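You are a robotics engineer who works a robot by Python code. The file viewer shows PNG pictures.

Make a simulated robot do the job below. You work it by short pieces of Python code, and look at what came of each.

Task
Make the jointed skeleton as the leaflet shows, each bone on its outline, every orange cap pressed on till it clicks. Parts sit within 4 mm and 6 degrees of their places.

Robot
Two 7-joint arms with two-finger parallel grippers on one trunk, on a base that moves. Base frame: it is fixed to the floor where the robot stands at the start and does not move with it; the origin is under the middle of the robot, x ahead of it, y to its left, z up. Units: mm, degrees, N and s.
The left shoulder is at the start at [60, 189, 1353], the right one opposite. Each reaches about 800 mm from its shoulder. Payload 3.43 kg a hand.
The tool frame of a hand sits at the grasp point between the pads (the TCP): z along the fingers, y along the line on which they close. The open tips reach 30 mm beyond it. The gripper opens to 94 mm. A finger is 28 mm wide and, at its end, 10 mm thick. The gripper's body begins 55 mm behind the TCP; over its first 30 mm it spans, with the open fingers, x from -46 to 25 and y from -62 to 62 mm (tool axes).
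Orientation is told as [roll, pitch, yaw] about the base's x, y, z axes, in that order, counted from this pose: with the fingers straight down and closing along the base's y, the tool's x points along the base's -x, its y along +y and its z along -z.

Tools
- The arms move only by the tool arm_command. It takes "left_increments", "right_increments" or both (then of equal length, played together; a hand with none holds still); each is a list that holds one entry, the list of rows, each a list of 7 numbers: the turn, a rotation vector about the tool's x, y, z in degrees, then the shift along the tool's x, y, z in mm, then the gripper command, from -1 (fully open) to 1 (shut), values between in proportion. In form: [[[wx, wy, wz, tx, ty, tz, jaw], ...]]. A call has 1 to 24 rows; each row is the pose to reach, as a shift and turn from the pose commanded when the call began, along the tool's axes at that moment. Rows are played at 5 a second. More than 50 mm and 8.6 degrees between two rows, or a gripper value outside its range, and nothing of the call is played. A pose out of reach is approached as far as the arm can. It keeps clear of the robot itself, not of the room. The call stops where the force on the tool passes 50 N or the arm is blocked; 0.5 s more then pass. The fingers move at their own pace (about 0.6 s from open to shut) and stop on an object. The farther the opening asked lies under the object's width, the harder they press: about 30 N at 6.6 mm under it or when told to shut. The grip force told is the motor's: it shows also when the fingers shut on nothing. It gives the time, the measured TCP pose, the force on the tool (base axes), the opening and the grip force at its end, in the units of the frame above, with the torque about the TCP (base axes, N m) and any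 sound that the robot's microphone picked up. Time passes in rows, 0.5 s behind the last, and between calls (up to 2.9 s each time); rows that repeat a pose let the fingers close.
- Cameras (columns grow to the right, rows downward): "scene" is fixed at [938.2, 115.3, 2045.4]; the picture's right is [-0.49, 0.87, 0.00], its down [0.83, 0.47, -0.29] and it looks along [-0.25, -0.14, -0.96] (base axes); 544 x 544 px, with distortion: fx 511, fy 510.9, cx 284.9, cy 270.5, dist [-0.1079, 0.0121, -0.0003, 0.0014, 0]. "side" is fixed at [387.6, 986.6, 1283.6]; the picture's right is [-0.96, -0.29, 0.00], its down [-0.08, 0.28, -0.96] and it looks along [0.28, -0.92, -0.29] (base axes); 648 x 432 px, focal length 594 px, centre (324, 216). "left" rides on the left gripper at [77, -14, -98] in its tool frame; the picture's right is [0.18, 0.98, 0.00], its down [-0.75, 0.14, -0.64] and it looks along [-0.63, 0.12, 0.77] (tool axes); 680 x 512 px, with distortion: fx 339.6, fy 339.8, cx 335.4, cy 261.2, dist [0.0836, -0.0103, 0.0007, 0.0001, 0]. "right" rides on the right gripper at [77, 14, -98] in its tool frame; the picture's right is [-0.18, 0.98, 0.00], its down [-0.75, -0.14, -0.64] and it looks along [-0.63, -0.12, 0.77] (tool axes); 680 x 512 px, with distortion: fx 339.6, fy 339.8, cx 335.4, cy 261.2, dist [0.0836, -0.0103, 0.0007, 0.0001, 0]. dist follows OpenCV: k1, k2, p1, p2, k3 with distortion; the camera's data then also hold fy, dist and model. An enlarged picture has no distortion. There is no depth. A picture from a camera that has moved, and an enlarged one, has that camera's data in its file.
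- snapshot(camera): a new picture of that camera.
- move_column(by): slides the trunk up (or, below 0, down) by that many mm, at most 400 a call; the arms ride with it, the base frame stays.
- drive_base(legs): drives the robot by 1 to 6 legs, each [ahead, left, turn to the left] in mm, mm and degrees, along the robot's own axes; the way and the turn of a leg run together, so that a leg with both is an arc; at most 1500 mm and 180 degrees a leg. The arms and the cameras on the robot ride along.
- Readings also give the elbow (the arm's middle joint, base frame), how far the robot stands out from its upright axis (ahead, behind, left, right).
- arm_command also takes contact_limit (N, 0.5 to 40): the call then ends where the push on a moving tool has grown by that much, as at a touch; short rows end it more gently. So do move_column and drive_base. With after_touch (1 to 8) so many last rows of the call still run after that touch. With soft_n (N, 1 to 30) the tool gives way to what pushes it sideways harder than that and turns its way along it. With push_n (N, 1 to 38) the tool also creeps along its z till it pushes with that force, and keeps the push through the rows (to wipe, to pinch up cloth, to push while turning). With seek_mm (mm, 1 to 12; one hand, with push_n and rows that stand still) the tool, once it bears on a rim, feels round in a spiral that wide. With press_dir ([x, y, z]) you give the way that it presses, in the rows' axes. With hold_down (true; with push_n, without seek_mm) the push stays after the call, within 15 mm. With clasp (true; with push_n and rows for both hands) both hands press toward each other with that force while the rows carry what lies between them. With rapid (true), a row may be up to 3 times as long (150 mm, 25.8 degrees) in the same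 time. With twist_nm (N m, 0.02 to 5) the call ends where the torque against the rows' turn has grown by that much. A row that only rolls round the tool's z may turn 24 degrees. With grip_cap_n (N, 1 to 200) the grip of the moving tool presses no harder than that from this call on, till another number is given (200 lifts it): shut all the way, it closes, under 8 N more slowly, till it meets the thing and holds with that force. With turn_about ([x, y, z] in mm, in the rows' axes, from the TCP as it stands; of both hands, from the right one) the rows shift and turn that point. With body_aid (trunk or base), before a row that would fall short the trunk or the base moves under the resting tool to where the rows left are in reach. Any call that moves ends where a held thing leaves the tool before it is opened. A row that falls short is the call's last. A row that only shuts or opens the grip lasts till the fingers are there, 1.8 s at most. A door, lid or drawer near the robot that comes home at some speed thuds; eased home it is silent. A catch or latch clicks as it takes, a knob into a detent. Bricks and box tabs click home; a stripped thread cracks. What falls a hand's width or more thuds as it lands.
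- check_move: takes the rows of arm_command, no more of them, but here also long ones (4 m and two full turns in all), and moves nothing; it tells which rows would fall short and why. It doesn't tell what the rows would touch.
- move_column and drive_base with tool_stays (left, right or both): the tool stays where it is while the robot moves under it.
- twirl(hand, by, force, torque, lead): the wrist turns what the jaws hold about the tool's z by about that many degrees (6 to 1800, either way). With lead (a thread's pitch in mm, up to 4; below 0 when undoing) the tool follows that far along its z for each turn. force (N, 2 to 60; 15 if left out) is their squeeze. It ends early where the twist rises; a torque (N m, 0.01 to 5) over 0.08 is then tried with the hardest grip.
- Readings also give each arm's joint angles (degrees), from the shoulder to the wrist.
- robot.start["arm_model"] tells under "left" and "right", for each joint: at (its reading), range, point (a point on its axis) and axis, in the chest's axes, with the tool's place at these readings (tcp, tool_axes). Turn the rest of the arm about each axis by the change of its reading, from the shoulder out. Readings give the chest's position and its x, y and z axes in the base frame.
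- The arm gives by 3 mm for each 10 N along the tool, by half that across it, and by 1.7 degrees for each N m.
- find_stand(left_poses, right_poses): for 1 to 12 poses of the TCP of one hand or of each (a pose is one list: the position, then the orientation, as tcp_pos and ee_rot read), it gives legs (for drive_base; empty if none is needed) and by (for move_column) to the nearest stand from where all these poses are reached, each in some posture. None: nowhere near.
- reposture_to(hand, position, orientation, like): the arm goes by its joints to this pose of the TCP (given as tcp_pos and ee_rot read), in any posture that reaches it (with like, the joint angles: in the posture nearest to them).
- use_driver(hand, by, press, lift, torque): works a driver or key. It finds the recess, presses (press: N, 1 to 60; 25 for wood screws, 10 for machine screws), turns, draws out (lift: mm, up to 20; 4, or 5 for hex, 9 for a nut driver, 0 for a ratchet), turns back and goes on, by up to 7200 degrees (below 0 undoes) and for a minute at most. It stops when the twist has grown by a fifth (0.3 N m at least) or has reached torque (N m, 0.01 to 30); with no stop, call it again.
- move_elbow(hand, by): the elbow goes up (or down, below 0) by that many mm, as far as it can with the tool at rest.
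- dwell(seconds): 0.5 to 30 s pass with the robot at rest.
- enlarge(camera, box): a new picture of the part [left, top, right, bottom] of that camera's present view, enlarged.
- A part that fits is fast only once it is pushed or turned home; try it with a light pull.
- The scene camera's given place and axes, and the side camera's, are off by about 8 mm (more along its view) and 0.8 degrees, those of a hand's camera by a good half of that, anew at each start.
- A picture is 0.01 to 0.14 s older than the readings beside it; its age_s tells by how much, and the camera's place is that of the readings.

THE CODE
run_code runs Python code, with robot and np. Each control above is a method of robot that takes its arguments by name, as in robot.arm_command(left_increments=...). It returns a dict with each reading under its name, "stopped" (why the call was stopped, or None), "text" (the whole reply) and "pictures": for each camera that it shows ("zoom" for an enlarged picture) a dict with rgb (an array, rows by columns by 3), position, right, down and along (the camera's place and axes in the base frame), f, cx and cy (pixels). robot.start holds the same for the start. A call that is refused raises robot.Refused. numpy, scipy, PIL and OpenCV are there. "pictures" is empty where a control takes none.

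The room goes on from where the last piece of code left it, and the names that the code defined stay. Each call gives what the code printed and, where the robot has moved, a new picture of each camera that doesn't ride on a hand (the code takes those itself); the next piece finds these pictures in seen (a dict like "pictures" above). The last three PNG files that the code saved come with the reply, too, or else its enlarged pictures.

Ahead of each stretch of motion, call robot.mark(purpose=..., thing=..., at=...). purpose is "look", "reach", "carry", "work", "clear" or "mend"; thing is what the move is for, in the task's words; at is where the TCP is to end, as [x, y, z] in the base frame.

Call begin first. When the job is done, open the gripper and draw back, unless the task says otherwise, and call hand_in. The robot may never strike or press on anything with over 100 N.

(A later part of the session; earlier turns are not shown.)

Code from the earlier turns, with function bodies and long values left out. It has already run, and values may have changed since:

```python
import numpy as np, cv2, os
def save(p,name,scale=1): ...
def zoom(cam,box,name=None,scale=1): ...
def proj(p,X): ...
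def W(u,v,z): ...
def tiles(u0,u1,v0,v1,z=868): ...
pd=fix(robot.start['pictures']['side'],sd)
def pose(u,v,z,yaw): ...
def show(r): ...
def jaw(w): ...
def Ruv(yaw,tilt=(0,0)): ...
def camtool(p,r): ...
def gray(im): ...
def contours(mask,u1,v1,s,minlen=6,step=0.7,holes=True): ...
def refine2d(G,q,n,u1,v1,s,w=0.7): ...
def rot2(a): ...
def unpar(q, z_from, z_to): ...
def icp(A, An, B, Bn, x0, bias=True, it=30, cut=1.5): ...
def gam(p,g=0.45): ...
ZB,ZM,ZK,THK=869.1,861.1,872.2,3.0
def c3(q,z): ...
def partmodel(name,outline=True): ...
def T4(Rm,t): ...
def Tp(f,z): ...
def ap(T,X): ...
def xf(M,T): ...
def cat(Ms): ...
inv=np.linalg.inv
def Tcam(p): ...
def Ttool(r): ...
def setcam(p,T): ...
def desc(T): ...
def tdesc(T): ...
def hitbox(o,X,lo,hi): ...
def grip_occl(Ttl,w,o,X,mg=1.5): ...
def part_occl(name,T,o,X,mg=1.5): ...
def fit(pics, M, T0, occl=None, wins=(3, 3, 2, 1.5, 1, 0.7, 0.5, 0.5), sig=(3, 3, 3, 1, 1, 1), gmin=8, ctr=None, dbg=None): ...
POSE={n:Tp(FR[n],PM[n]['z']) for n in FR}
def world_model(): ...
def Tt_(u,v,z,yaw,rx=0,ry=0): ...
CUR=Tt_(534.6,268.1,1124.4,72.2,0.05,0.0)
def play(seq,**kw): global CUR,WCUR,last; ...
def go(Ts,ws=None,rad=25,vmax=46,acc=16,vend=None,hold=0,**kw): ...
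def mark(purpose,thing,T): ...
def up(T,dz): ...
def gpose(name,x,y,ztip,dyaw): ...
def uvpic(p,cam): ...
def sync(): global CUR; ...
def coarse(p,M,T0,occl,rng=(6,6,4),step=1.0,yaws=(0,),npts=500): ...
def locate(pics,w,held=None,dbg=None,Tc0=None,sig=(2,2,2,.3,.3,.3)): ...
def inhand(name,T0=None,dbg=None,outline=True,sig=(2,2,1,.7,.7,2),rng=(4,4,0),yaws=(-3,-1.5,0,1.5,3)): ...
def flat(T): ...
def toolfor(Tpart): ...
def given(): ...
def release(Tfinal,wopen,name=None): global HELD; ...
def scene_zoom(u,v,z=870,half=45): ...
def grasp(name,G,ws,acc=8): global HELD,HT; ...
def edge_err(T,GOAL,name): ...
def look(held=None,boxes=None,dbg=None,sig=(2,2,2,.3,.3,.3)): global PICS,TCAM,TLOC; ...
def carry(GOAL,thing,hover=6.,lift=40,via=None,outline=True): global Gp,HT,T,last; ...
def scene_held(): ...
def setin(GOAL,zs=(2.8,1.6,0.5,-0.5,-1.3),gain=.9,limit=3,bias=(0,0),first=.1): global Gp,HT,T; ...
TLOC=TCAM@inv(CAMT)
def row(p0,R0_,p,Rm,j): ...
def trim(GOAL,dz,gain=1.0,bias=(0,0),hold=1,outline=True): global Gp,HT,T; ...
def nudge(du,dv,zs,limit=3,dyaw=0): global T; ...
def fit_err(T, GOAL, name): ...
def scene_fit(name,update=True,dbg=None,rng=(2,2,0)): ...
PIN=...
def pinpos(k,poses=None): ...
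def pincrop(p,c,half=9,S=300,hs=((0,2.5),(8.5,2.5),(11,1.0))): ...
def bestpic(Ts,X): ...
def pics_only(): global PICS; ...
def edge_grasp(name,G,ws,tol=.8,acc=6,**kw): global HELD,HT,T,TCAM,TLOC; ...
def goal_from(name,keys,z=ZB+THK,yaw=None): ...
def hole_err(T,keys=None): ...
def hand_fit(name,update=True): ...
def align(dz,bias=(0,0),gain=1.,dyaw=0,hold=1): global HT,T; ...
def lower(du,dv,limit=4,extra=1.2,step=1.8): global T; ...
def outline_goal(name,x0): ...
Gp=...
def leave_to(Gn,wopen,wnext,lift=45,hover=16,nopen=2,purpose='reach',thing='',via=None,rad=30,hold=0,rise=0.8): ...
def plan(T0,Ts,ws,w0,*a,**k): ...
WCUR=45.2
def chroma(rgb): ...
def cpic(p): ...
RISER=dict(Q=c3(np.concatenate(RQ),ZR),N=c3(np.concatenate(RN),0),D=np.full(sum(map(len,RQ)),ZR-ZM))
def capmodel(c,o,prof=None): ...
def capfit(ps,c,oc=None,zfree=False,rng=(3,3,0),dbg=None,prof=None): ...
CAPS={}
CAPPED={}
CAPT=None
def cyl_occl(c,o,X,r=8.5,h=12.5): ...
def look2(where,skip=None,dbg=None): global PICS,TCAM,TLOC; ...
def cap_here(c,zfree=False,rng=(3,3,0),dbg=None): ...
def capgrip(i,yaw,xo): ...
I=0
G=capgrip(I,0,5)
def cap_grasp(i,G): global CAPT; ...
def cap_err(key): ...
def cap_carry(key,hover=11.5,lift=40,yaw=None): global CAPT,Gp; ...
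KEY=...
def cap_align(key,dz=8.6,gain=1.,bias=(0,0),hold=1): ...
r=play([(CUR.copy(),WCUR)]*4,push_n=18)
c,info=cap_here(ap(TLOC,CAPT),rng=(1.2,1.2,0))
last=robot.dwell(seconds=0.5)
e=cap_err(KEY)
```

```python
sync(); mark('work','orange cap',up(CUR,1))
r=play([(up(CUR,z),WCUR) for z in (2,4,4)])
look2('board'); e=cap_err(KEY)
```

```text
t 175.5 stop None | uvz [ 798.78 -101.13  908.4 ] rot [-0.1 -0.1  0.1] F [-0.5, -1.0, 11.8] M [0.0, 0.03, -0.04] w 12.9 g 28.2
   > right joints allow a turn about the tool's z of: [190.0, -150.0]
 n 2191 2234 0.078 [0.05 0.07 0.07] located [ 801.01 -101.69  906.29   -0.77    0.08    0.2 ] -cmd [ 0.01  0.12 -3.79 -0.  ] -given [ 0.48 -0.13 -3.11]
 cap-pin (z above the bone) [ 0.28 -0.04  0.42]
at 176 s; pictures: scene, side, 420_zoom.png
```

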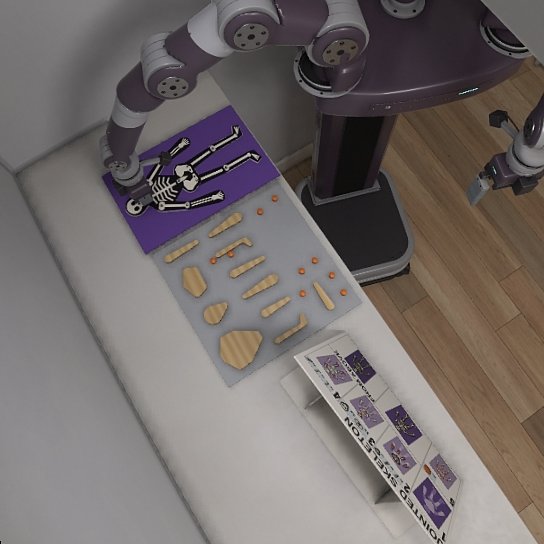

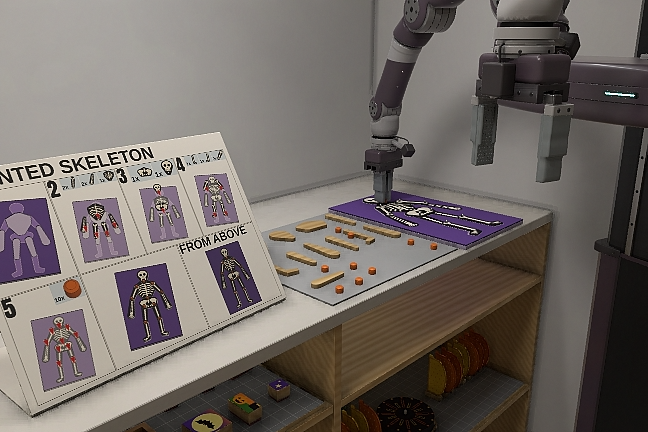

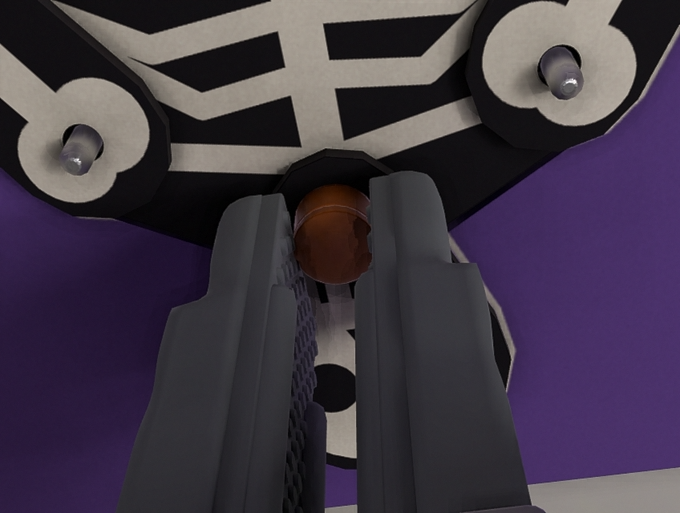

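```python
sync()
r=play([(CUR.copy(),WCUR)]*4,push_n=1); print(r.get('right_mean force'))
look2('board'); e=cap_err(KEY)
```

```text
t 176.8 stop None | uvz [799.13 -99.25 908.1 ] rot [-0.1 -0.1  0.1] F [0.5, -1.0, 0.1] M [-0.01, -0.03, 0.01] w 12.9 g 28.2
   > right joints allow a turn about the tool's z of: [190.0, -150.0]
[-0.6, -1.02, 2.63]
 n 2170 2236 0.059 [0.06 0.06 0.08] located [ 801.14 -101.81  906.35   -0.17    0.33    0.06] -cmd [ 0.12 -0.12  0.07 -0.14] -given [ 0.18 -1.75 -2.83]
 cap-pin (z above the bone) [0.26 0.22 0.51]
at 177 s; pictures: scene, side, 424_zoom.png
```

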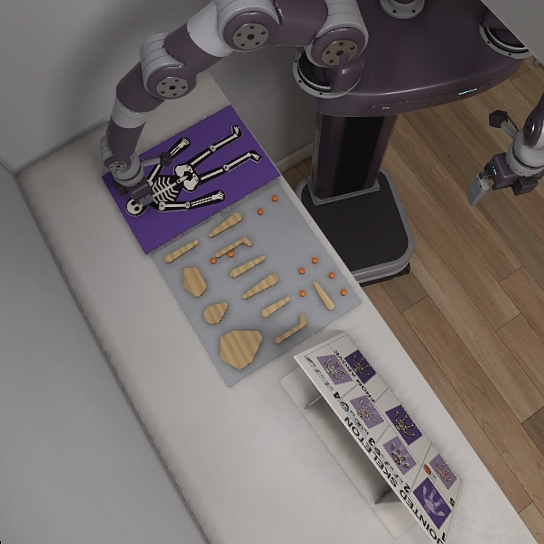

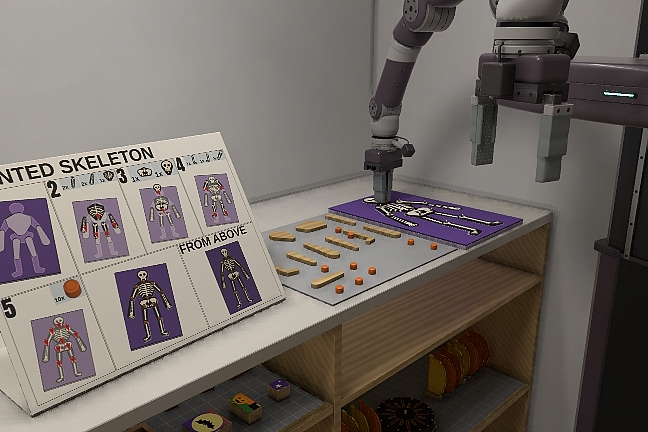

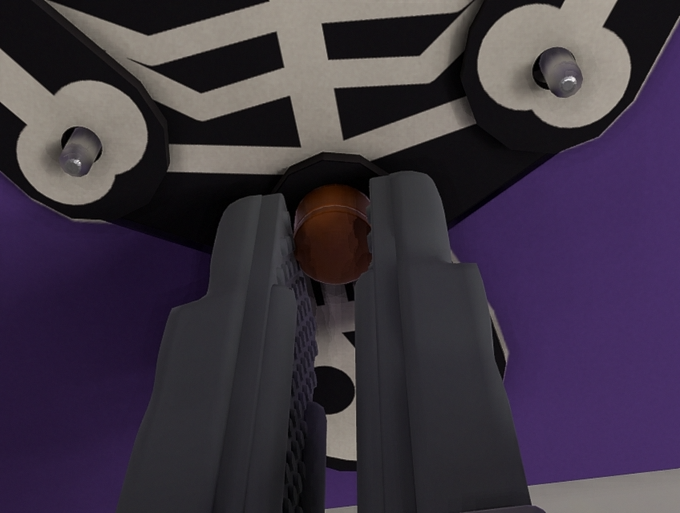

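```python
def rel_fit(name):
    # pose of a placed bone in the tool frame, with its height free
    ps=[setcam(p,TCAM) for p in PICS]; bl=[ap(TLOC,CAPT)]+list(CAPPED.values())
    def oc(o,X):
        hit=grip_occl(TLOC,last['right_gripper_width'],o,X)
        for c in bl: hit|=cyl_occl(c,o,X,10)
        for k in PIN: hit|=cyl_occl(pinpos(k),o,X,3.5,11)
        for n in POSE:
            if n!=name and POSE[n][2,3]>POSE[name][2,3]+1: hit|=part_occl(n,POSE[n],o,X,1.5)
        return hit
    T_,info=fit(ps,partmodel(name,False),POSE[name],oc,wins=(1.5,1,.7,.5,.5),sig=(1,1,2,.7,.7,1),gmin=15); return T_,info
def side_z(X,half=16):
    c=proj(pd,W(*X))[0]; return zoom('side',[float(c[0]-half*1.5),float(c[1]-half),float(c[0]+half*1.5),float(c[1]+half)])
T0_,i0=rel_fit('rib'); a0=ap(inv(TLOC)@T0_,[20,0,0]); s0=side_z([790,-90,875]); z0=TLOC[2,3]
sync(); r=play([(up(CUR,z),WCUR) for z in (.7,1.4,1.4)],contact_limit=3)
look2('board'); T1_,i1=rel_fit('rib'); a1=ap(inv(TLOC)@T1_,[20,0,0]); s1=side_z([790,-90,875])
print('pin foot in tool before/after',a0,a1,i1['sd'])
save(np.vstack([gam(s0,.7),gam(s1,.7)]),'a.png',1.5)
```

```text
t 177.9 stop None | uvz [798.57 -99.89 910.  ] rot [-0.1 -0.1  0.1] F [-0.2, -0.2, -0.6] M [-0.01, -0.04, -0.01] w 12.9 g 28.6
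   > right joints allow a turn about the tool's z of: [190.0, -150.0]
 n 2161 2229 0.055 [0.07 0.07 0.09] located [ 801.28 -101.77  906.07   -0.34    0.43    0.07] -cmd [ 0.14  0.04 -1.69  0.01] -given [ 1.04 -0.51 -4.44]
pin foot in tool before/after [ 5.69 -0.02 36.93] [ 5.68 -0.02 36.92] [0.04 0.03 0.17 0.22 0.2  0.06]
at 178 s; pictures: scene, side, a.png
```

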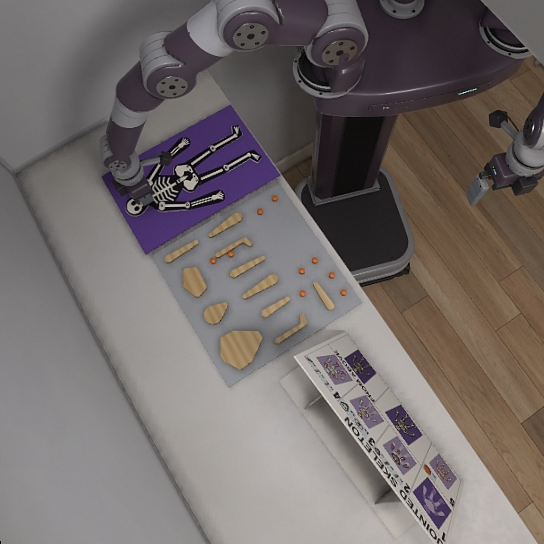

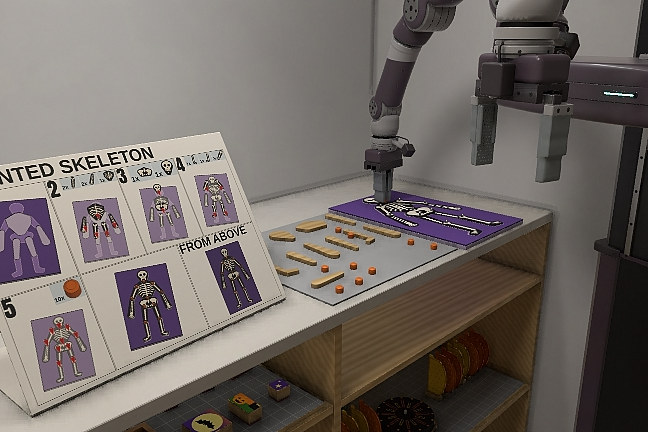

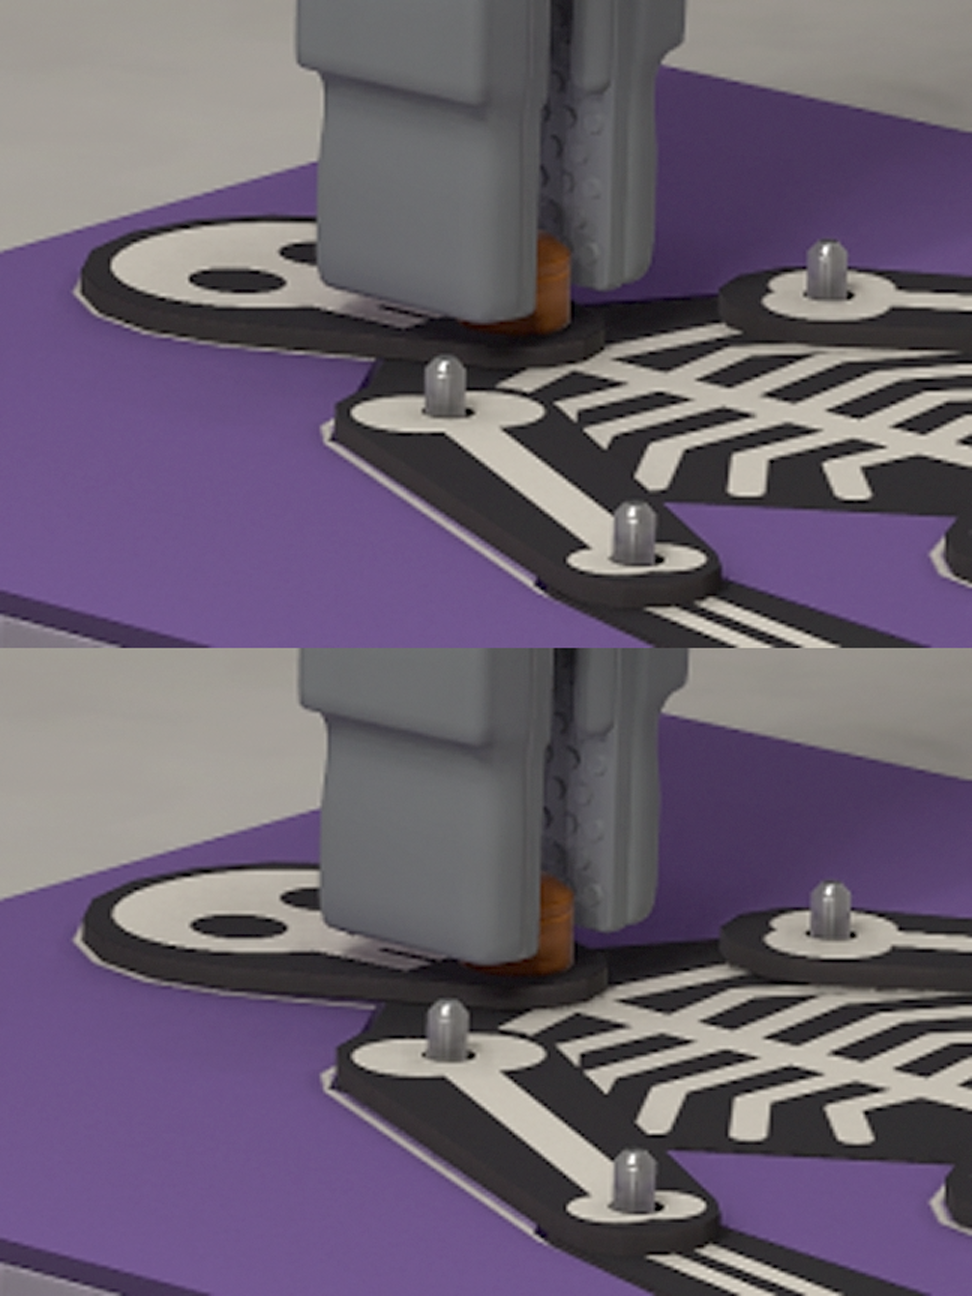

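```python
def cap_leave(inext,yaw,xo,thing='orange cap'):
    global CAPT,G,I
    CAPPED[KEY]=pinpos(KEY)+[0,0,THK]; CAPT=None
    sync(); CUR[2,3]+=1.0; a=up(CUR,-1.3); I=inext; G=capgrip(I,yaw,xo)
    seq=[(a,WCUR),(a,26),(up(a,.5),26)]; seq+=plan(seq[-1][0],[up(a,36),up(G,46),up(G,16)],[26]*3,26,28,46,8.2,14,7)
    print('rows',len(seq))
    if len(seq)>24: mark('clear','orange cap',a); play(seq[:3]); seq=seq[3:]
    mark('reach','orange cap',G); play(seq)
    look2('mat',skip=I); c,info=cap_here(CAPS[I],rng=(4,4,0)); d=c-CAPS[I]; print(' cap',I,'moved',d,info['n'],info['of'],info['mad'])
    ok=info['n']>.7*info['of'] and np.linalg.norm(d)<4.5
    if ok: CAPS[I]=c; G=capgrip(I,yaw,xo)
    return ok
def refresh(names):
    for n in names:
        M=partmodel(n,False); c=ap(POSE[n],M['Q']).mean(0); p=scene_zoom(*c)
        def oc(o,X):
            hit=np.zeros(len(X),bool)
            for m_ in POSE:
                if m_!=n and POSE[m_][2,3]>POSE[n][2,3]+1: hit|=part_occl(m_,POSE[m_],o,X,1.5)
            for c in CAPPED.values(): hit|=cyl_occl(c,o,X,9)
            return hit
        try: T_,info=fit([p],M,POSE[n],oc,wins=(1.5,1.2,1,.7,.5,.5),sig=(.02 if n.startswith('thigh') else 2,2,.001,.001,.001,2),gmin=25)
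        except Exception: print('  ',n,'hidden'); continue
        good=info['n']>.7*info['of'] and info['mad']<.06
        print('  ',n,(desc(T_)-desc(POSE[n]))[[0,1,5]] if good else 'hidden',end=';')
        if good: POSE[n]=flat(T_)
    print()
ok=cap_leave(1,0,7.5); refresh(['rib','skull','uarmA','uarmB','foreA','foreB','pelvis'])
save(gam(PICS[1],.7),'a.png',1.2); save(gam(side_z([790,-90,875]),.7),'b.png',1.5)
```

```text
rows 14
t 181.3 stop None | uvz [742.06 128.86 911.3 ] rot [-0.2  0.   0.1] F [0.2, -0.2, 0.1] M [-0.03, 0.03, -0.01] w 25.7 g 0.1
   > right joints allow a turn about the tool's z of: [160.0, -180.0]
 n 1302 1390 0.097 [0.07 0.06 0.06] located [744.41 128.3  908.59  -0.22  -0.18   0.02] -cmd [-1.82 -0.68 -1.01  0.02] -given [-1.2  -1.79 -2.79]
 cap 1 moved [ 0.04  0.04 -0.  ] 268 286 0.114
   rib [-0.36  0.31 -0.18];   skull [ 0.1  -0.67  0.51];   uarmA hidden;   uarmB [-0.31  1.14 -0.17];   foreA hidden;   foreB hidden;   pelvis hidden;
at 181 s; pictures: scene, side, a.png, b.png
```

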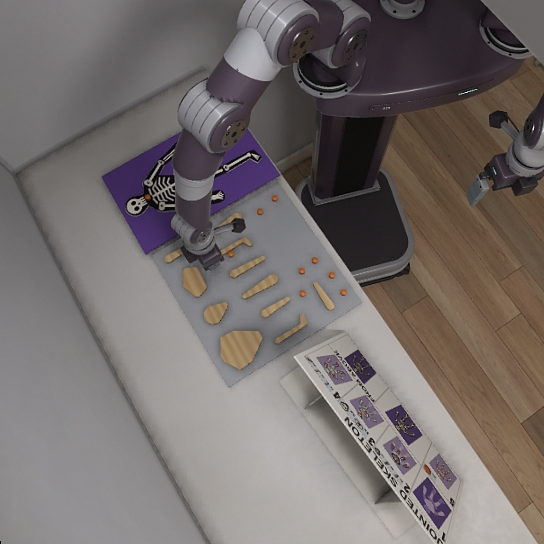

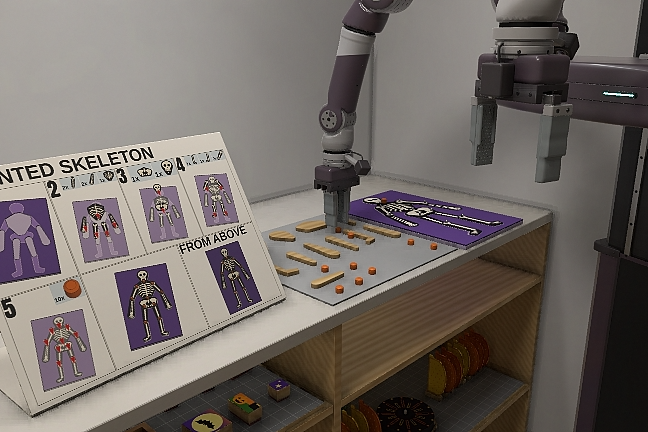

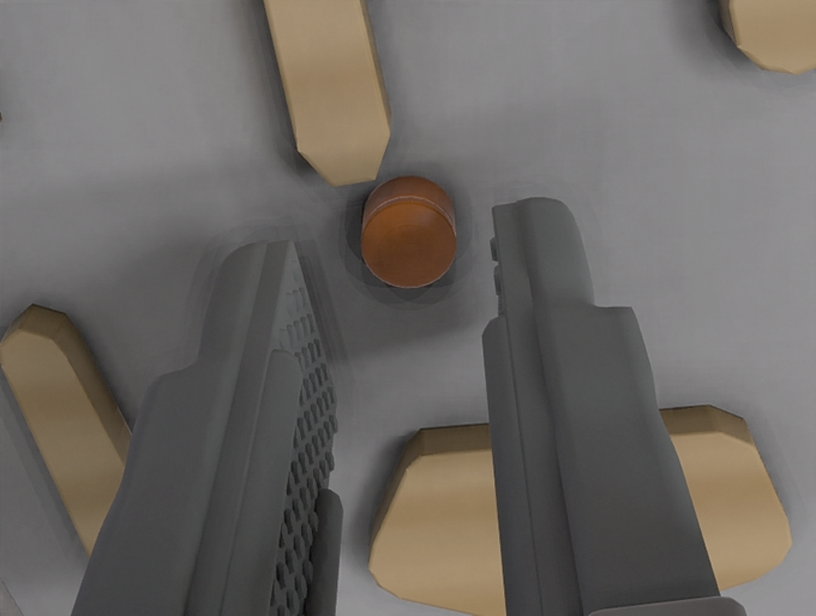

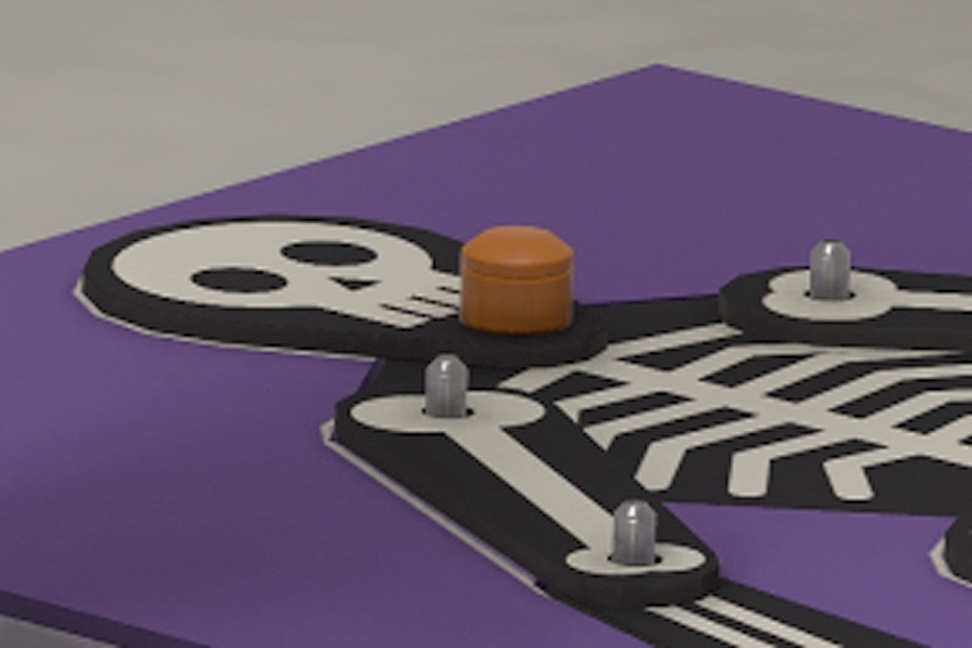

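```python
def own_fit(name,verbose=True):
    ps=[setcam(p,TCAM) for p in PICS]; bl=([ap(TLOC,CAPT)] if CAPT is not None else [])+list(CAPPED.values())
    def oc(o,X):
        hit=grip_occl(TLOC,last['right_gripper_width'],o,X)
        for c in bl: hit|=cyl_occl(c,o,X,10)
        for k in PIN: hit|=cyl_occl(pinpos(k),o,X,3.5,11)
        for n in POSE:
            if n!=name and POSE[n][2,3]>POSE[name][2,3]+1: hit|=part_occl(n,POSE[n],o,X,2.)
        return hit
    try: T_,info=fit(ps,partmodel(name,False),POSE[name],oc,wins=(1.5,1.2,1,.7,.5,.5),sig=(.02 if name.startswith('thigh') else .5,.5,.001,.001,.001,.5),gmin=15)
    except Exception: print('  own',name,'hidden'); return
    good=info['n']>40 and info['n']>.7*info['of']
    if verbose: print('  own',name,(desc(T_)-desc(POSE[name]))[[0,1,5]],info['n'],info['of'],info['sd'][[0,1,5]],'' if good else 'weak')
    if good: POSE[name]=flat(T_)
def cap_place(key,yaw=None):
    global KEY
    KEY=key; e=cap_carry(key,yaw=yaw); own_fit(PIN[key][0]); e=cap_err(key)
    for i in range(2):
        e=cap_align(key,dz=8.8 if i==0 else 8.3,gain=1 if i==0 else .9,hold=1-i); own_fit(PIN[key][0]); e=cap_err(key)
        if np.linalg.norm(e[:2])<1.1: break
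    return e
def cap_press(e,F=18):
    sync(); a=tdesc(CUR); mark('work','orange cap',Gp)
    zs=np.r_[.5,np.arange(2,e[2]+1,1.5)]; zs=np.r_[zs,zs[-1]+2*np.arange(1,9)]
    r=play([(Tt_(a[0]-.7*e[0],a[1]-.7*e[1],a[2]-z,a[5]),WCUR) for z in zs],contact_limit=F)
    look2('board'); e=cap_err(KEY); c,info=cap_here(ap(TLOC,CAPT),rng=(1.2,1.2,0)); print(' slip',ap(inv(TLOC),c)-CAPT,'heard',r.get('heard')); return r.get('heard'),e
if ok:
    cap_grasp(I,G)
    if 11<last['right_gripper_width']<15: e=cap_place('shR')
save(gam(PICS[1],.6),'a.png',1.5)
```

```text
t 183.8 stop None | uvz [742.68 131.11 898.5 ] rot [0.1 0.2 0.2] F [-0.7, -0.2, 0.9] M [0.01, 0.02, -0.04] w 13.2 g 29.4
   > right joints allow a turn about the tool's z of: [160.0, -180.0]
 n 1247 1288 0.084 [0.06 0.05 0.05] located [745.74 129.62 894.37  -0.01  -0.1    0.14] -cmd [-0.53  0.6   0.77  0.13] -given [ 0.27 -1.07 -2.76]
 cap in tool [ 6.58  0.2  33.26] 106 116 0.048
rows 15
t 187.7 stop None | uvz [ 780.35 -136.98  919.4 ] rot [0.1 0.2 0.2] F [0.2, -0.1, 0.0] M [-0.01, -0.02, 0.0] w 13.2 g 28.8
   > right joints allow a turn about the tool's z of: [190.0, -140.0]
 n 2710 2718 0.056 [0.05 0.08 0.08] located [ 782.35 -138.77  916.44    0.06   -0.27    0.14] -cmd [ 0.79  1.33 -0.42  0.  ] -given [ 0.27 -0.59 -3.98]
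 slip in hand [-0.1  -0.03  0.  ] 105 116
 cap-pin (z above the bone) [ 1.04  1.34 11.05]
  own rib [-0.01  0.05  0.04] 1562 1562 [0.01 0.03 0.04] 
 cap-pin (z above the bone) [ 1.02  1.28 11.05]
t 188.6 stop None | uvz [ 779.22 -138.26  917.  ] rot [0.1 0.2 0.2] F [0.1, 0.6, -1.4] M [-0.02, 0.0, 0.03] w 13.2 g 28.5
   > right joints allow a turn about the tool's z of: [190.0, -140.0]
 n 2758 2763 0.053 [0.05 0.07 0.08] located [ 781.43 -140.46  914.3     0.03   -0.29    0.16] -cmd [ 0.11 -0.41  0.11  0.02] -given [-0.06 -1.97 -3.9 ]
 cap-pin (z above the bone) [ 0.12 -0.43  8.91]
  own rib [-0.01  0.02  0.01] 1581 1581 [0.01 0.03 0.04] 
 cap-pin (z above the bone) [ 0.13 -0.45  8.91]
at 189 s; pictures: scene, side, a.png
```

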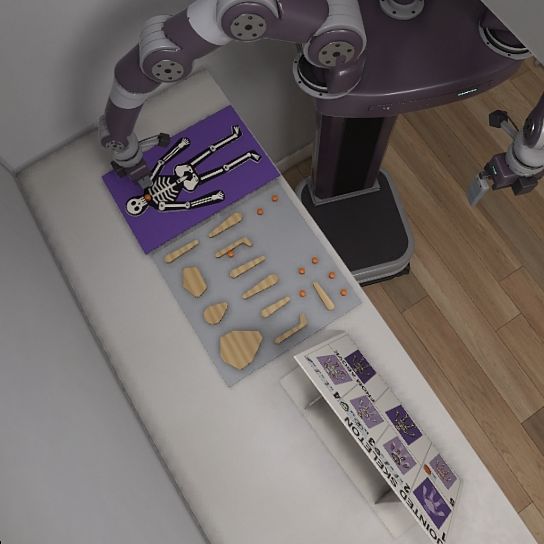

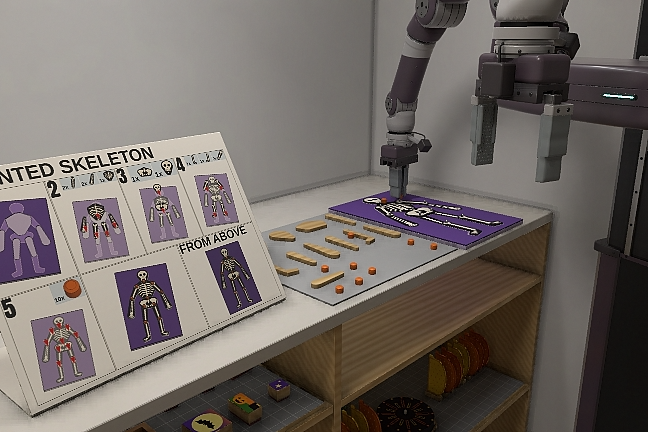

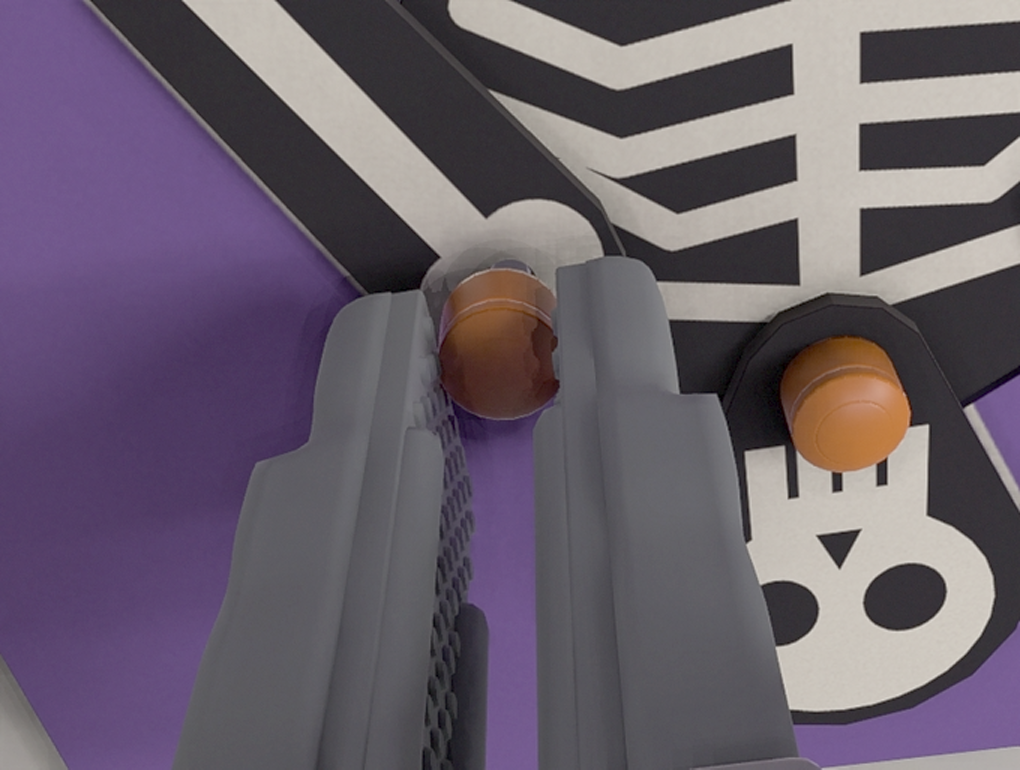

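```python
import inspect
heard,e=cap_press(e)
print(heard,e)
print(last['text'])
```

```text
t 191.5 stop stopped in row 12 (right hand): the force on the tool changed by as much as was asked; the commanded pose now lies on the row's line, as far along as the tool got | uvz [ 781.21 -139.24  908.5 ] rot [0.2 0.3 0.2] F [-0.4, 0.2, 3.1] M [0.01, 0.01, -0.01] w 13.2 g 29.1
   > right joints allow a turn about the tool's z of: [190.0, -140.0]
   > heard: snap
   > stopped in row 12 (right hand): the force on the tool changed by as much as was asked; the commanded pose now lies on the row's line, as far along as the tool got
 n 2147 2672 0.079 [0.06 0.07 0.14] located [ 781.3  -139.54  906.16   -0.67   -0.23   -0.45] -cmd [-0.04  0.6  17.36 -0.61] -given [-1.43  0.41 -2.89]
 cap-pin (z above the bone) [-0.04  0.13  0.77]
 slip [-0.15  0.03  0.  ] heard snap
snap [-0.04  0.13  0.77]
clock: 191.5
left_tcp_pos: [370.4, 254.8, 1155.7]
left_ee_rot: [0.1, -0.1, 44.1]
left_wrist_force: [-0.1, 0.8, -0.1]
left_moment: [-0.04, 0.0, 0.0]
left_gripper_width: 94.2
left_grip_force: 0.0
left_joint angles: [-20.8, 19.7, 16.9, 123.9, -0.1, 19.5, 20.9]
left_elbow: [258.4, 205.9, 1606.9]
right_tcp_pos: [624.4, -489.7, 908.5]
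right_ee_rot: [0.2, 0.3, -27.8]
right_wrist_force: [-0.4, 0.2, 3.1]
right_moment: [0.01, 0.01, -0.01]
right_gripper_width: 13.2
right_grip_force: 29.1
right_joint angles: [97.4, 63.8, 45.3, 41.6, -0.1, 29.4, -25.5]
right_elbow: [528.5, -358.3, 1335.3]
right joints allow a turn about the tool's z of: [190.0, -140.0]
trunk travel left (down, up): [-921.0, 69.0]
robot x, y, heading: [183.6, -38.3, 44.3]
stands out: [391.0, 255.0, 272.0, 678.0]
chest position: [185.3, -41.9, 1348.0]
chest axes: [[0.7167, 0.6974, -0.0002], [-0.6974, 0.7167, 0.001], [0.0009, -0.0006, 1.0]]
heard: snap
stopped in row 12 (right hand): the force on the tool changed by as much as was asked; the commanded pose now lies on the row's line, as far along as the tool got
at 192 s; pictures: scene, side, 456_zoom.png
```

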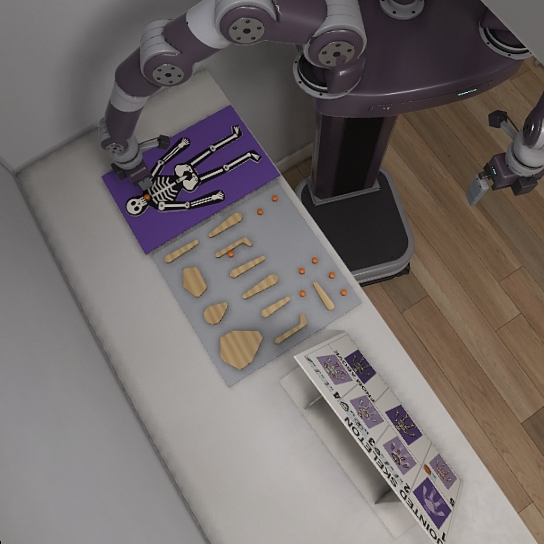

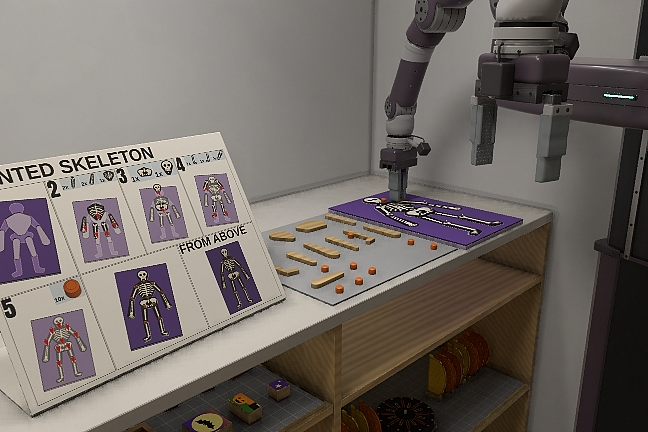

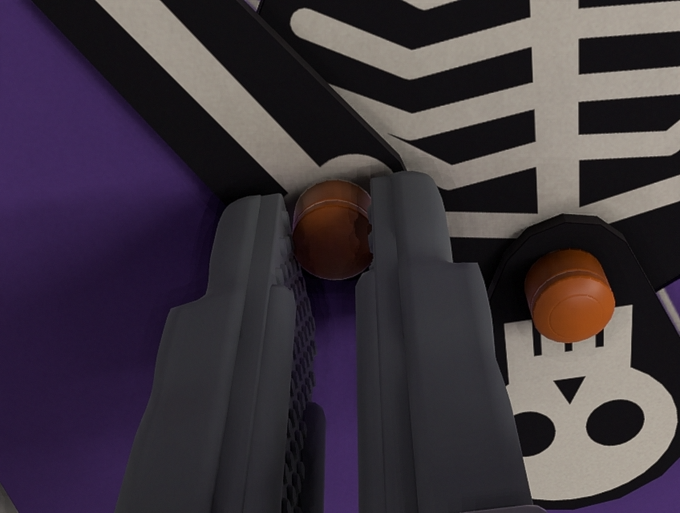

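```python
print(PIN)
def cap_pull(side=False):
    own=PIN[KEY][0]; pl=PIN[KEY][1]
    T0_,_=rel_fit(own); TL0=TLOC.copy(); a0=ap(inv(TLOC)@T0_,[pl[0],pl[1],0])
    c0,_=cap_here(ap(TLOC,CAPT),rng=(1.2,1.2,0)); c0=ap(inv(TLOC),c0)
    sync(); mark('work','orange cap',up(CUR,1.4))
    r=play([(up(CUR,z),WCUR) for z in (.7,1.4,1.4)],contact_limit=3); look2('board')
    T1_,_=rel_fit(own); a1=ap(inv(TLOC)@T1_,[pl[0],pl[1],0])
    print('tool rose',np.round(TLOC[2,3]-TL0[2,3],2),'pin foot in tool frame',np.round(a0,2),np.round(a1,2),'bone rose',np.round(ap(T1_,[pl[0],pl[1],0])-ap(T0_,[pl[0],pl[1],0]),2),r.get('heard'))
    return r
```

```text
{'neck': ('rib', 20.0, 0), 'waist': ('rib', -70.25, 0), 'shL': ('rib', 0.15, 38.3), 'shR': ('rib', 0.15, -38.3), 'hipR': ('thighA', 0.24, 0), 'kneeR': ('thighA', -80.56, 0), 'hipL': ('thighB', -0.12, 0), 'kneeL': ('thighB', -81.0, 0), 'elbR': ('foreB', 0.27, 0), 'elbL': ('foreA', 0.38, 0)}
at 192 s; pictures: none, as the robot has not moved
```

```python
def cap_pull():
    own=PIN[KEY][0]; pl=PIN[KEY][1:]
    T0_,_=rel_fit(own); TL0=TLOC.copy(); a0=ap(inv(TLOC)@T0_,[pl[0],pl[1],0])
    sync(); mark('work','orange cap',up(CUR,1.4))
    r=play([(up(CUR,z),WCUR) for z in (.7,1.4,1.4)],contact_limit=3); look2('board')
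    T1_,_=rel_fit(own); a1=ap(inv(TLOC)@T1_,[pl[0],pl[1],0])
    print('tool rose',np.round(TLOC[2,3]-TL0[2,3],2),'pin foot in tool frame',np.round(a0,2),np.round(a1,2),'bone rose',np.round(ap(T1_,[pl[0],pl[1],0])-ap(T0_,[pl[0],pl[1],0]),2),r.get('heard'))
    return r
r=cap_pull()
```

```text
t 192.5 stop None | uvz [ 779.84 -137.93  908.8 ] rot [0.1 0.2 0.2] F [0.2, 0.2, 0.1] M [0.0, -0.01, 0.0] w 13.2 g 28.9
   > right joints allow a turn about the tool's z of: [190.0, -140.0]
 n 2412 2660 0.069 [0.04 0.06 0.09] located [ 781.29 -139.56  905.84   -0.34   -0.54   -0.12] -cmd [-0.02 -0.02 -1.72  0.32] -given [-1.65 -0.01 -2.69]
tool rose -0.32 pin foot in tool frame [ 6.53 -0.07 36.68] [ 6.55 -0.08 36.66] bone rose [ 0.17  0.14 -0.34] None
at 192 s; pictures: scene, side, 460_zoom.png
```

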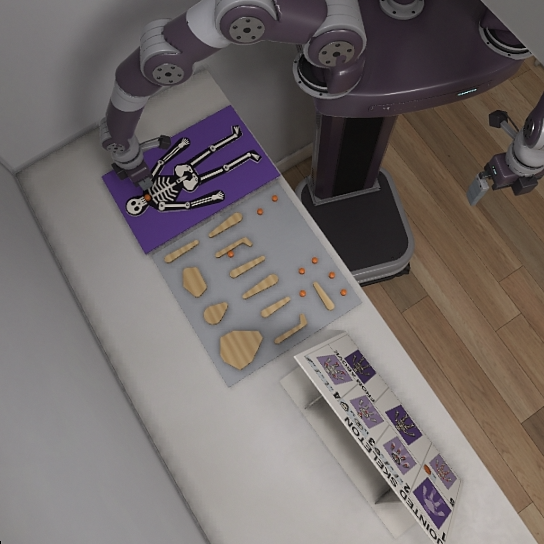

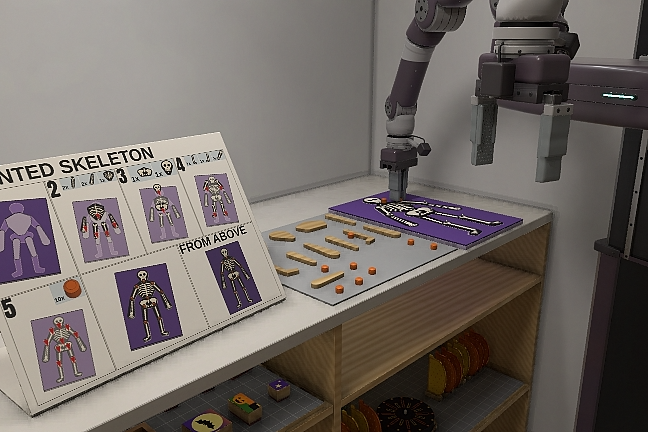

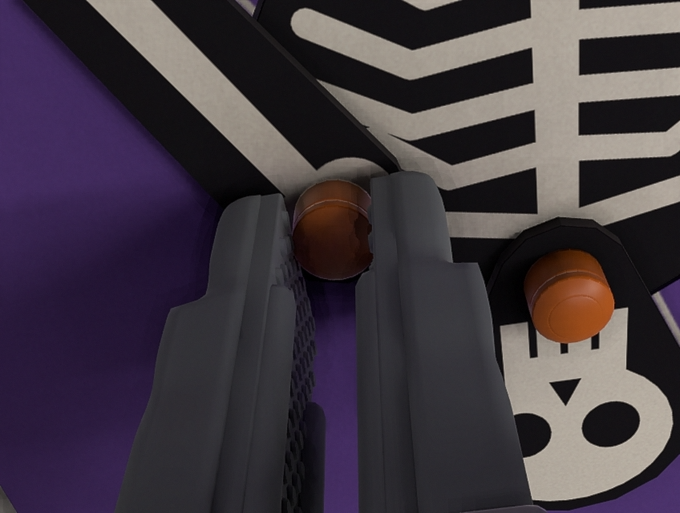

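```python
def cap_pull(h=None):
    own=PIN[KEY][0]; pl=PIN[KEY][1:]
    if h is None: h=1.3+0.33*max(0,last['right_wrist_force'][2])
    z0=last['right_tcp_pos'][2]
    T0_,_=rel_fit(own); TL0=TLOC.copy(); a0=ap(inv(TLOC)@T0_,[pl[0],pl[1],0])
    sync(); mark('work','orange cap',up(CUR,h))
    r=play([(up(CUR,z),WCUR) for z in (h/2,h,h)]); look2('board')
    T1_,_=rel_fit(own); a1=ap(inv(TLOC)@T1_,[pl[0],pl[1],0])
    global RISE
    RISE=last['right_tcp_pos'][2]-z0
    print('tool rose',np.round(RISE,2),np.round(TLOC[2,3]-TL0[2,3],2),'pin foot in tool frame',np.round(a0,2),np.round(a1,2),'bone rose',np.round(ap(T1_,[pl[0],pl[1],0])-ap(T0_,[pl[0],pl[1],0]),2),r.get('heard'))
    return r
r=cap_pull(1.1)
```

```text
t 193.1 stop None | uvz [ 779.81 -138.74  910.4 ] rot [0.1 0.2 0.2] F [0.6, 0.2, -1.0] M [-0.01, 0.02, -0.04] w 13.2 g 29.2
   > right joints allow a turn about the tool's z of: [190.0, -140.0]
 n 2372 2654 0.079 [0.06 0.07 0.1 ] located [ 781.3  -139.56  905.96   -0.48   -0.36   -0.1 ] -cmd [ 0.02 -0.   -0.98  0.03] -given [ 0.43  0.5  -3.56]
tool rose 1.6 0.12 pin foot in tool frame [ 6.55 -0.08 36.66] [ 6.54 -0.08 36.66] bone rose [-0.09 -0.09  0.14] None
at 193 s; pictures: scene, side, 464_zoom.png
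```

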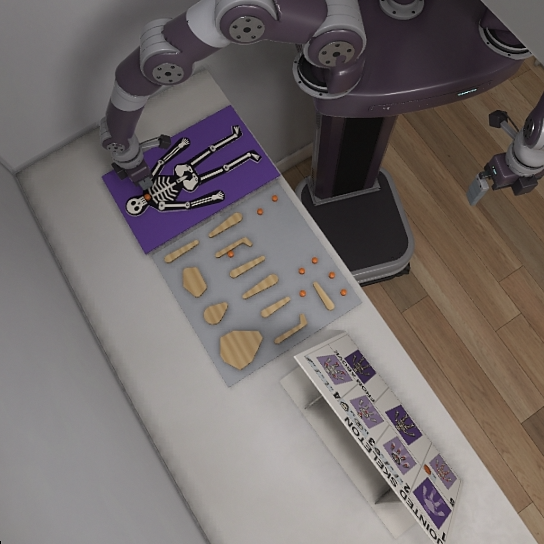

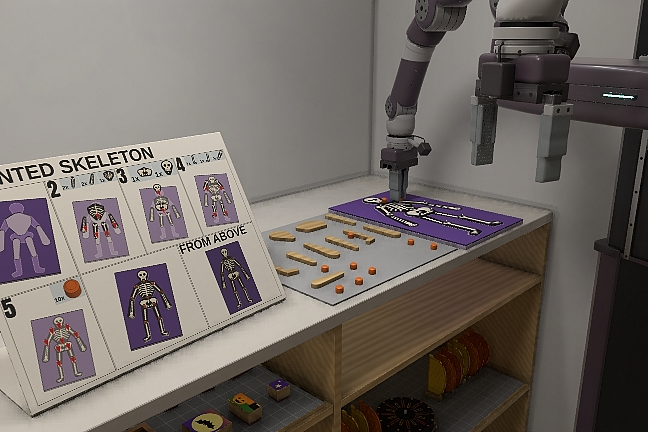

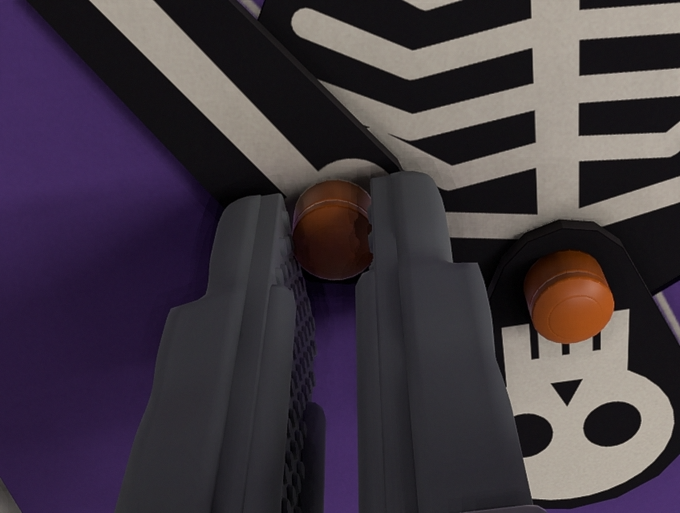

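```python
print(CAPS)
ok=cap_leave(2,90,9); print(ok)
refresh(['rib','skull','pelvis'])
```

```text
{2: array([694.09, 137.3 , 861.1 ]), 3: array([600.68, 313.96, 861.1 ]), 4: array([572.15, 266.43, 861.1 ]), 5: array([531.39, 260.72, 861.1 ]), 6: array([517.76, 363.62, 861.1 ]), 7: array([517.28, 313.53, 861.1 ]), 8: array([575.86,  81.21, 861.1 ]), 9: array([525.83,  70.38, 861.1 ])}
rows 20
t 198.5 stop None | uvz [691.85 144.07 912.5 ] rot [ 0.1 -0.1 90.4] F [0.4, -0.1, 0.0] M [0.02, 0.01, 0.0] w 25.9 g 0.1
   > right joints allow a turn about the tool's z of: [240.0, -100.0]
 n 1289 1357 0.09 [0.09 0.06 0.1 ] located [692.82 144.72 910.01   0.22  -0.46  90.24] -cmd [-1.27 -1.58  0.41  0.24] -given [ 1.62 -2.17 -3.14]
 cap 2 moved [-0.01  0.25 -0.  ] 212 286 0.081
True
   rib [ 0.2  -1.   -0.01];   skull [ 0.08 -0.51  0.27];   pelvis [ 0.35 -0.54 -0.38];
at 199 s; pictures: scene, side, 469_zoom.png, 470_zoom.png, 471_zoom.png
```

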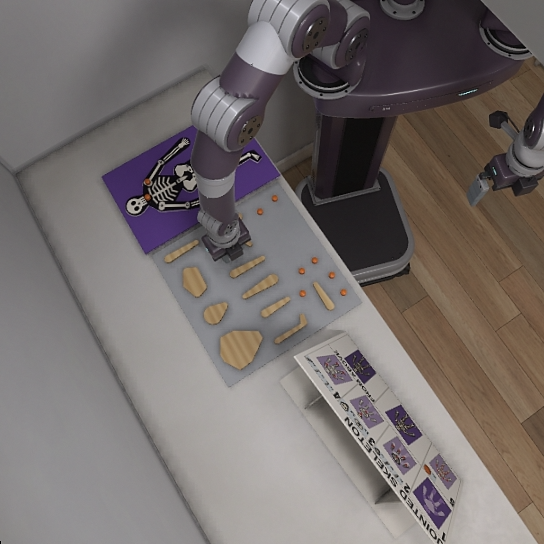

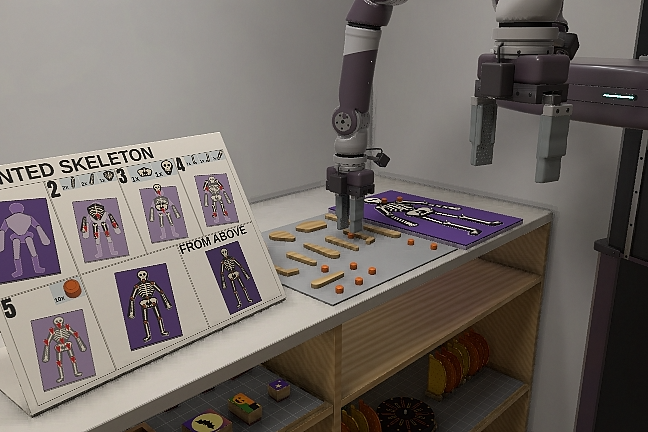

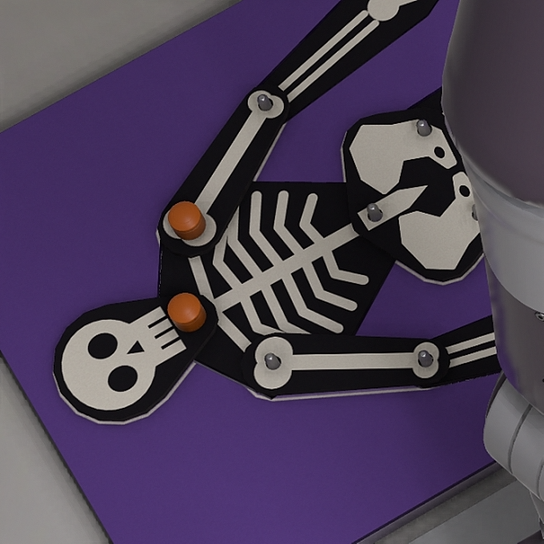

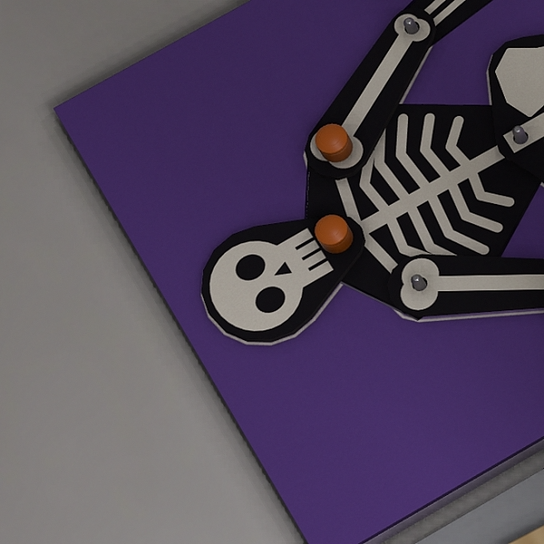

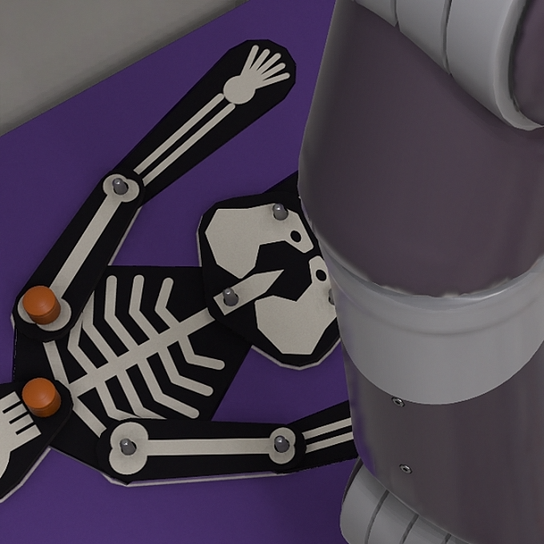

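```python
print({k:desc(v) for k,v in POSE.items()})
side_z([770,-100,872])
save(gam(PICS[-1],0.8) if False else PICS[-1],'h.png',1)
```

```text
{'rib': array([ 775.24, -102.54,  869.1 ,    0.  ,    0.  ,   -0.3 ]), 'skull': array([ 795.85, -102.28,  872.1 ,    0.  ,    0.  ,    0.73]), 'pelvis': array([ 705.05, -101.72,  872.1 ,    0.  ,    0.  ,    0.12]), 'thighB': array([666.67, -77.54, 869.1 ,   0.  ,   0.  ,  -6.9 ]), 'thighA': array([ 666.55, -125.4 ,  869.1 ,    0.  ,    0.  ,    7.  ]), 'foreA': array([719.59, -29.8 , 869.1 ,   0.  ,   0.  , -14.04]), 'foreB': array([ 719.55, -174.32,  869.1 ,    0.  ,    0.  ,   13.66]), 'uarmA': array([775.29, -64.23, 872.1 ,   0.  ,   0.  , -31.29]), 'uarmB': array([ 774.62, -139.51,  872.1 ,    0.  ,    0.  ,   31.94]), 'shinR': array([ 586.33, -135.14,  872.1 ,    0.  ,    0.  ,    0.23]), 'shinL': array([585.66, -67.53, 872.1 ,   0.  ,   0.  ,   0.2 ])}
at 199 s; pictures: h.png
```

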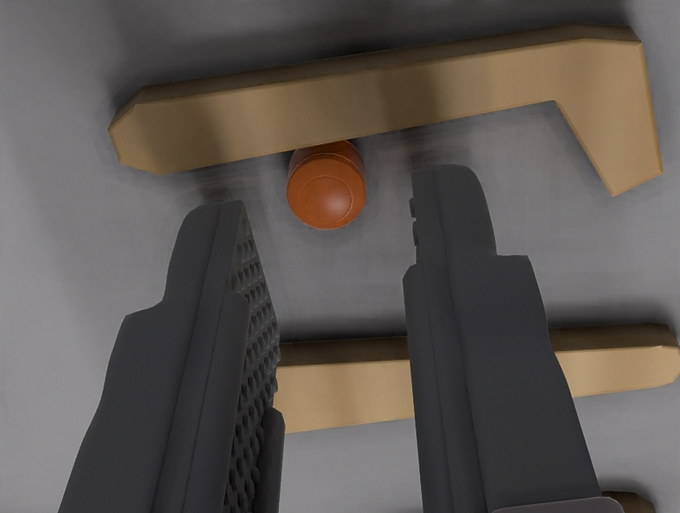

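```python
Q=RISER['Q']; L=ap(inv(G),Q)
near=(np.abs(L[:,1])<26)&(np.abs(L[:,0])<40)
for y0 in range(-24,25,6):
    m=near&(np.abs(L[:,1]-y0)<3)&(L[:,0]>0)
    if m.any(): print(y0,np.round(L[m,0].min(),1),np.round(L[m,2].min(),1),np.round(L[m,2].max(),1))
    m=near&(np.abs(L[:,1]-y0)<3)&(L[:,0]<0)
    if m.any(): print('   back',y0,np.round(L[m,0].max(),1))
print(ap(inv(G),CAPS[2]))
p=side_z([770,-100,872]); 
```

```text
-24 17.3 24.4 24.4
   back -24 -28.8
-18 17.4 24.4 24.4
   back -18 -28.2
-12 17.6 24.4 24.4
   back -12 -28.6
-6 17.7 24.4 24.4
   back -6 -29.2
0 29.4 24.4 24.4
   back 0 -29.8
6 29.3 24.4 24.4
   back 6 -30.4
12 18.2 24.4 24.4
   back 12 -31.1
18 18.4 24.4 24.4
   back 18 -31.6
24 18.5 24.4 24.4
   back 24 -32.2
[ 9.   0.  32.5]
at 199 s; pictures: 474_zoom.png
```

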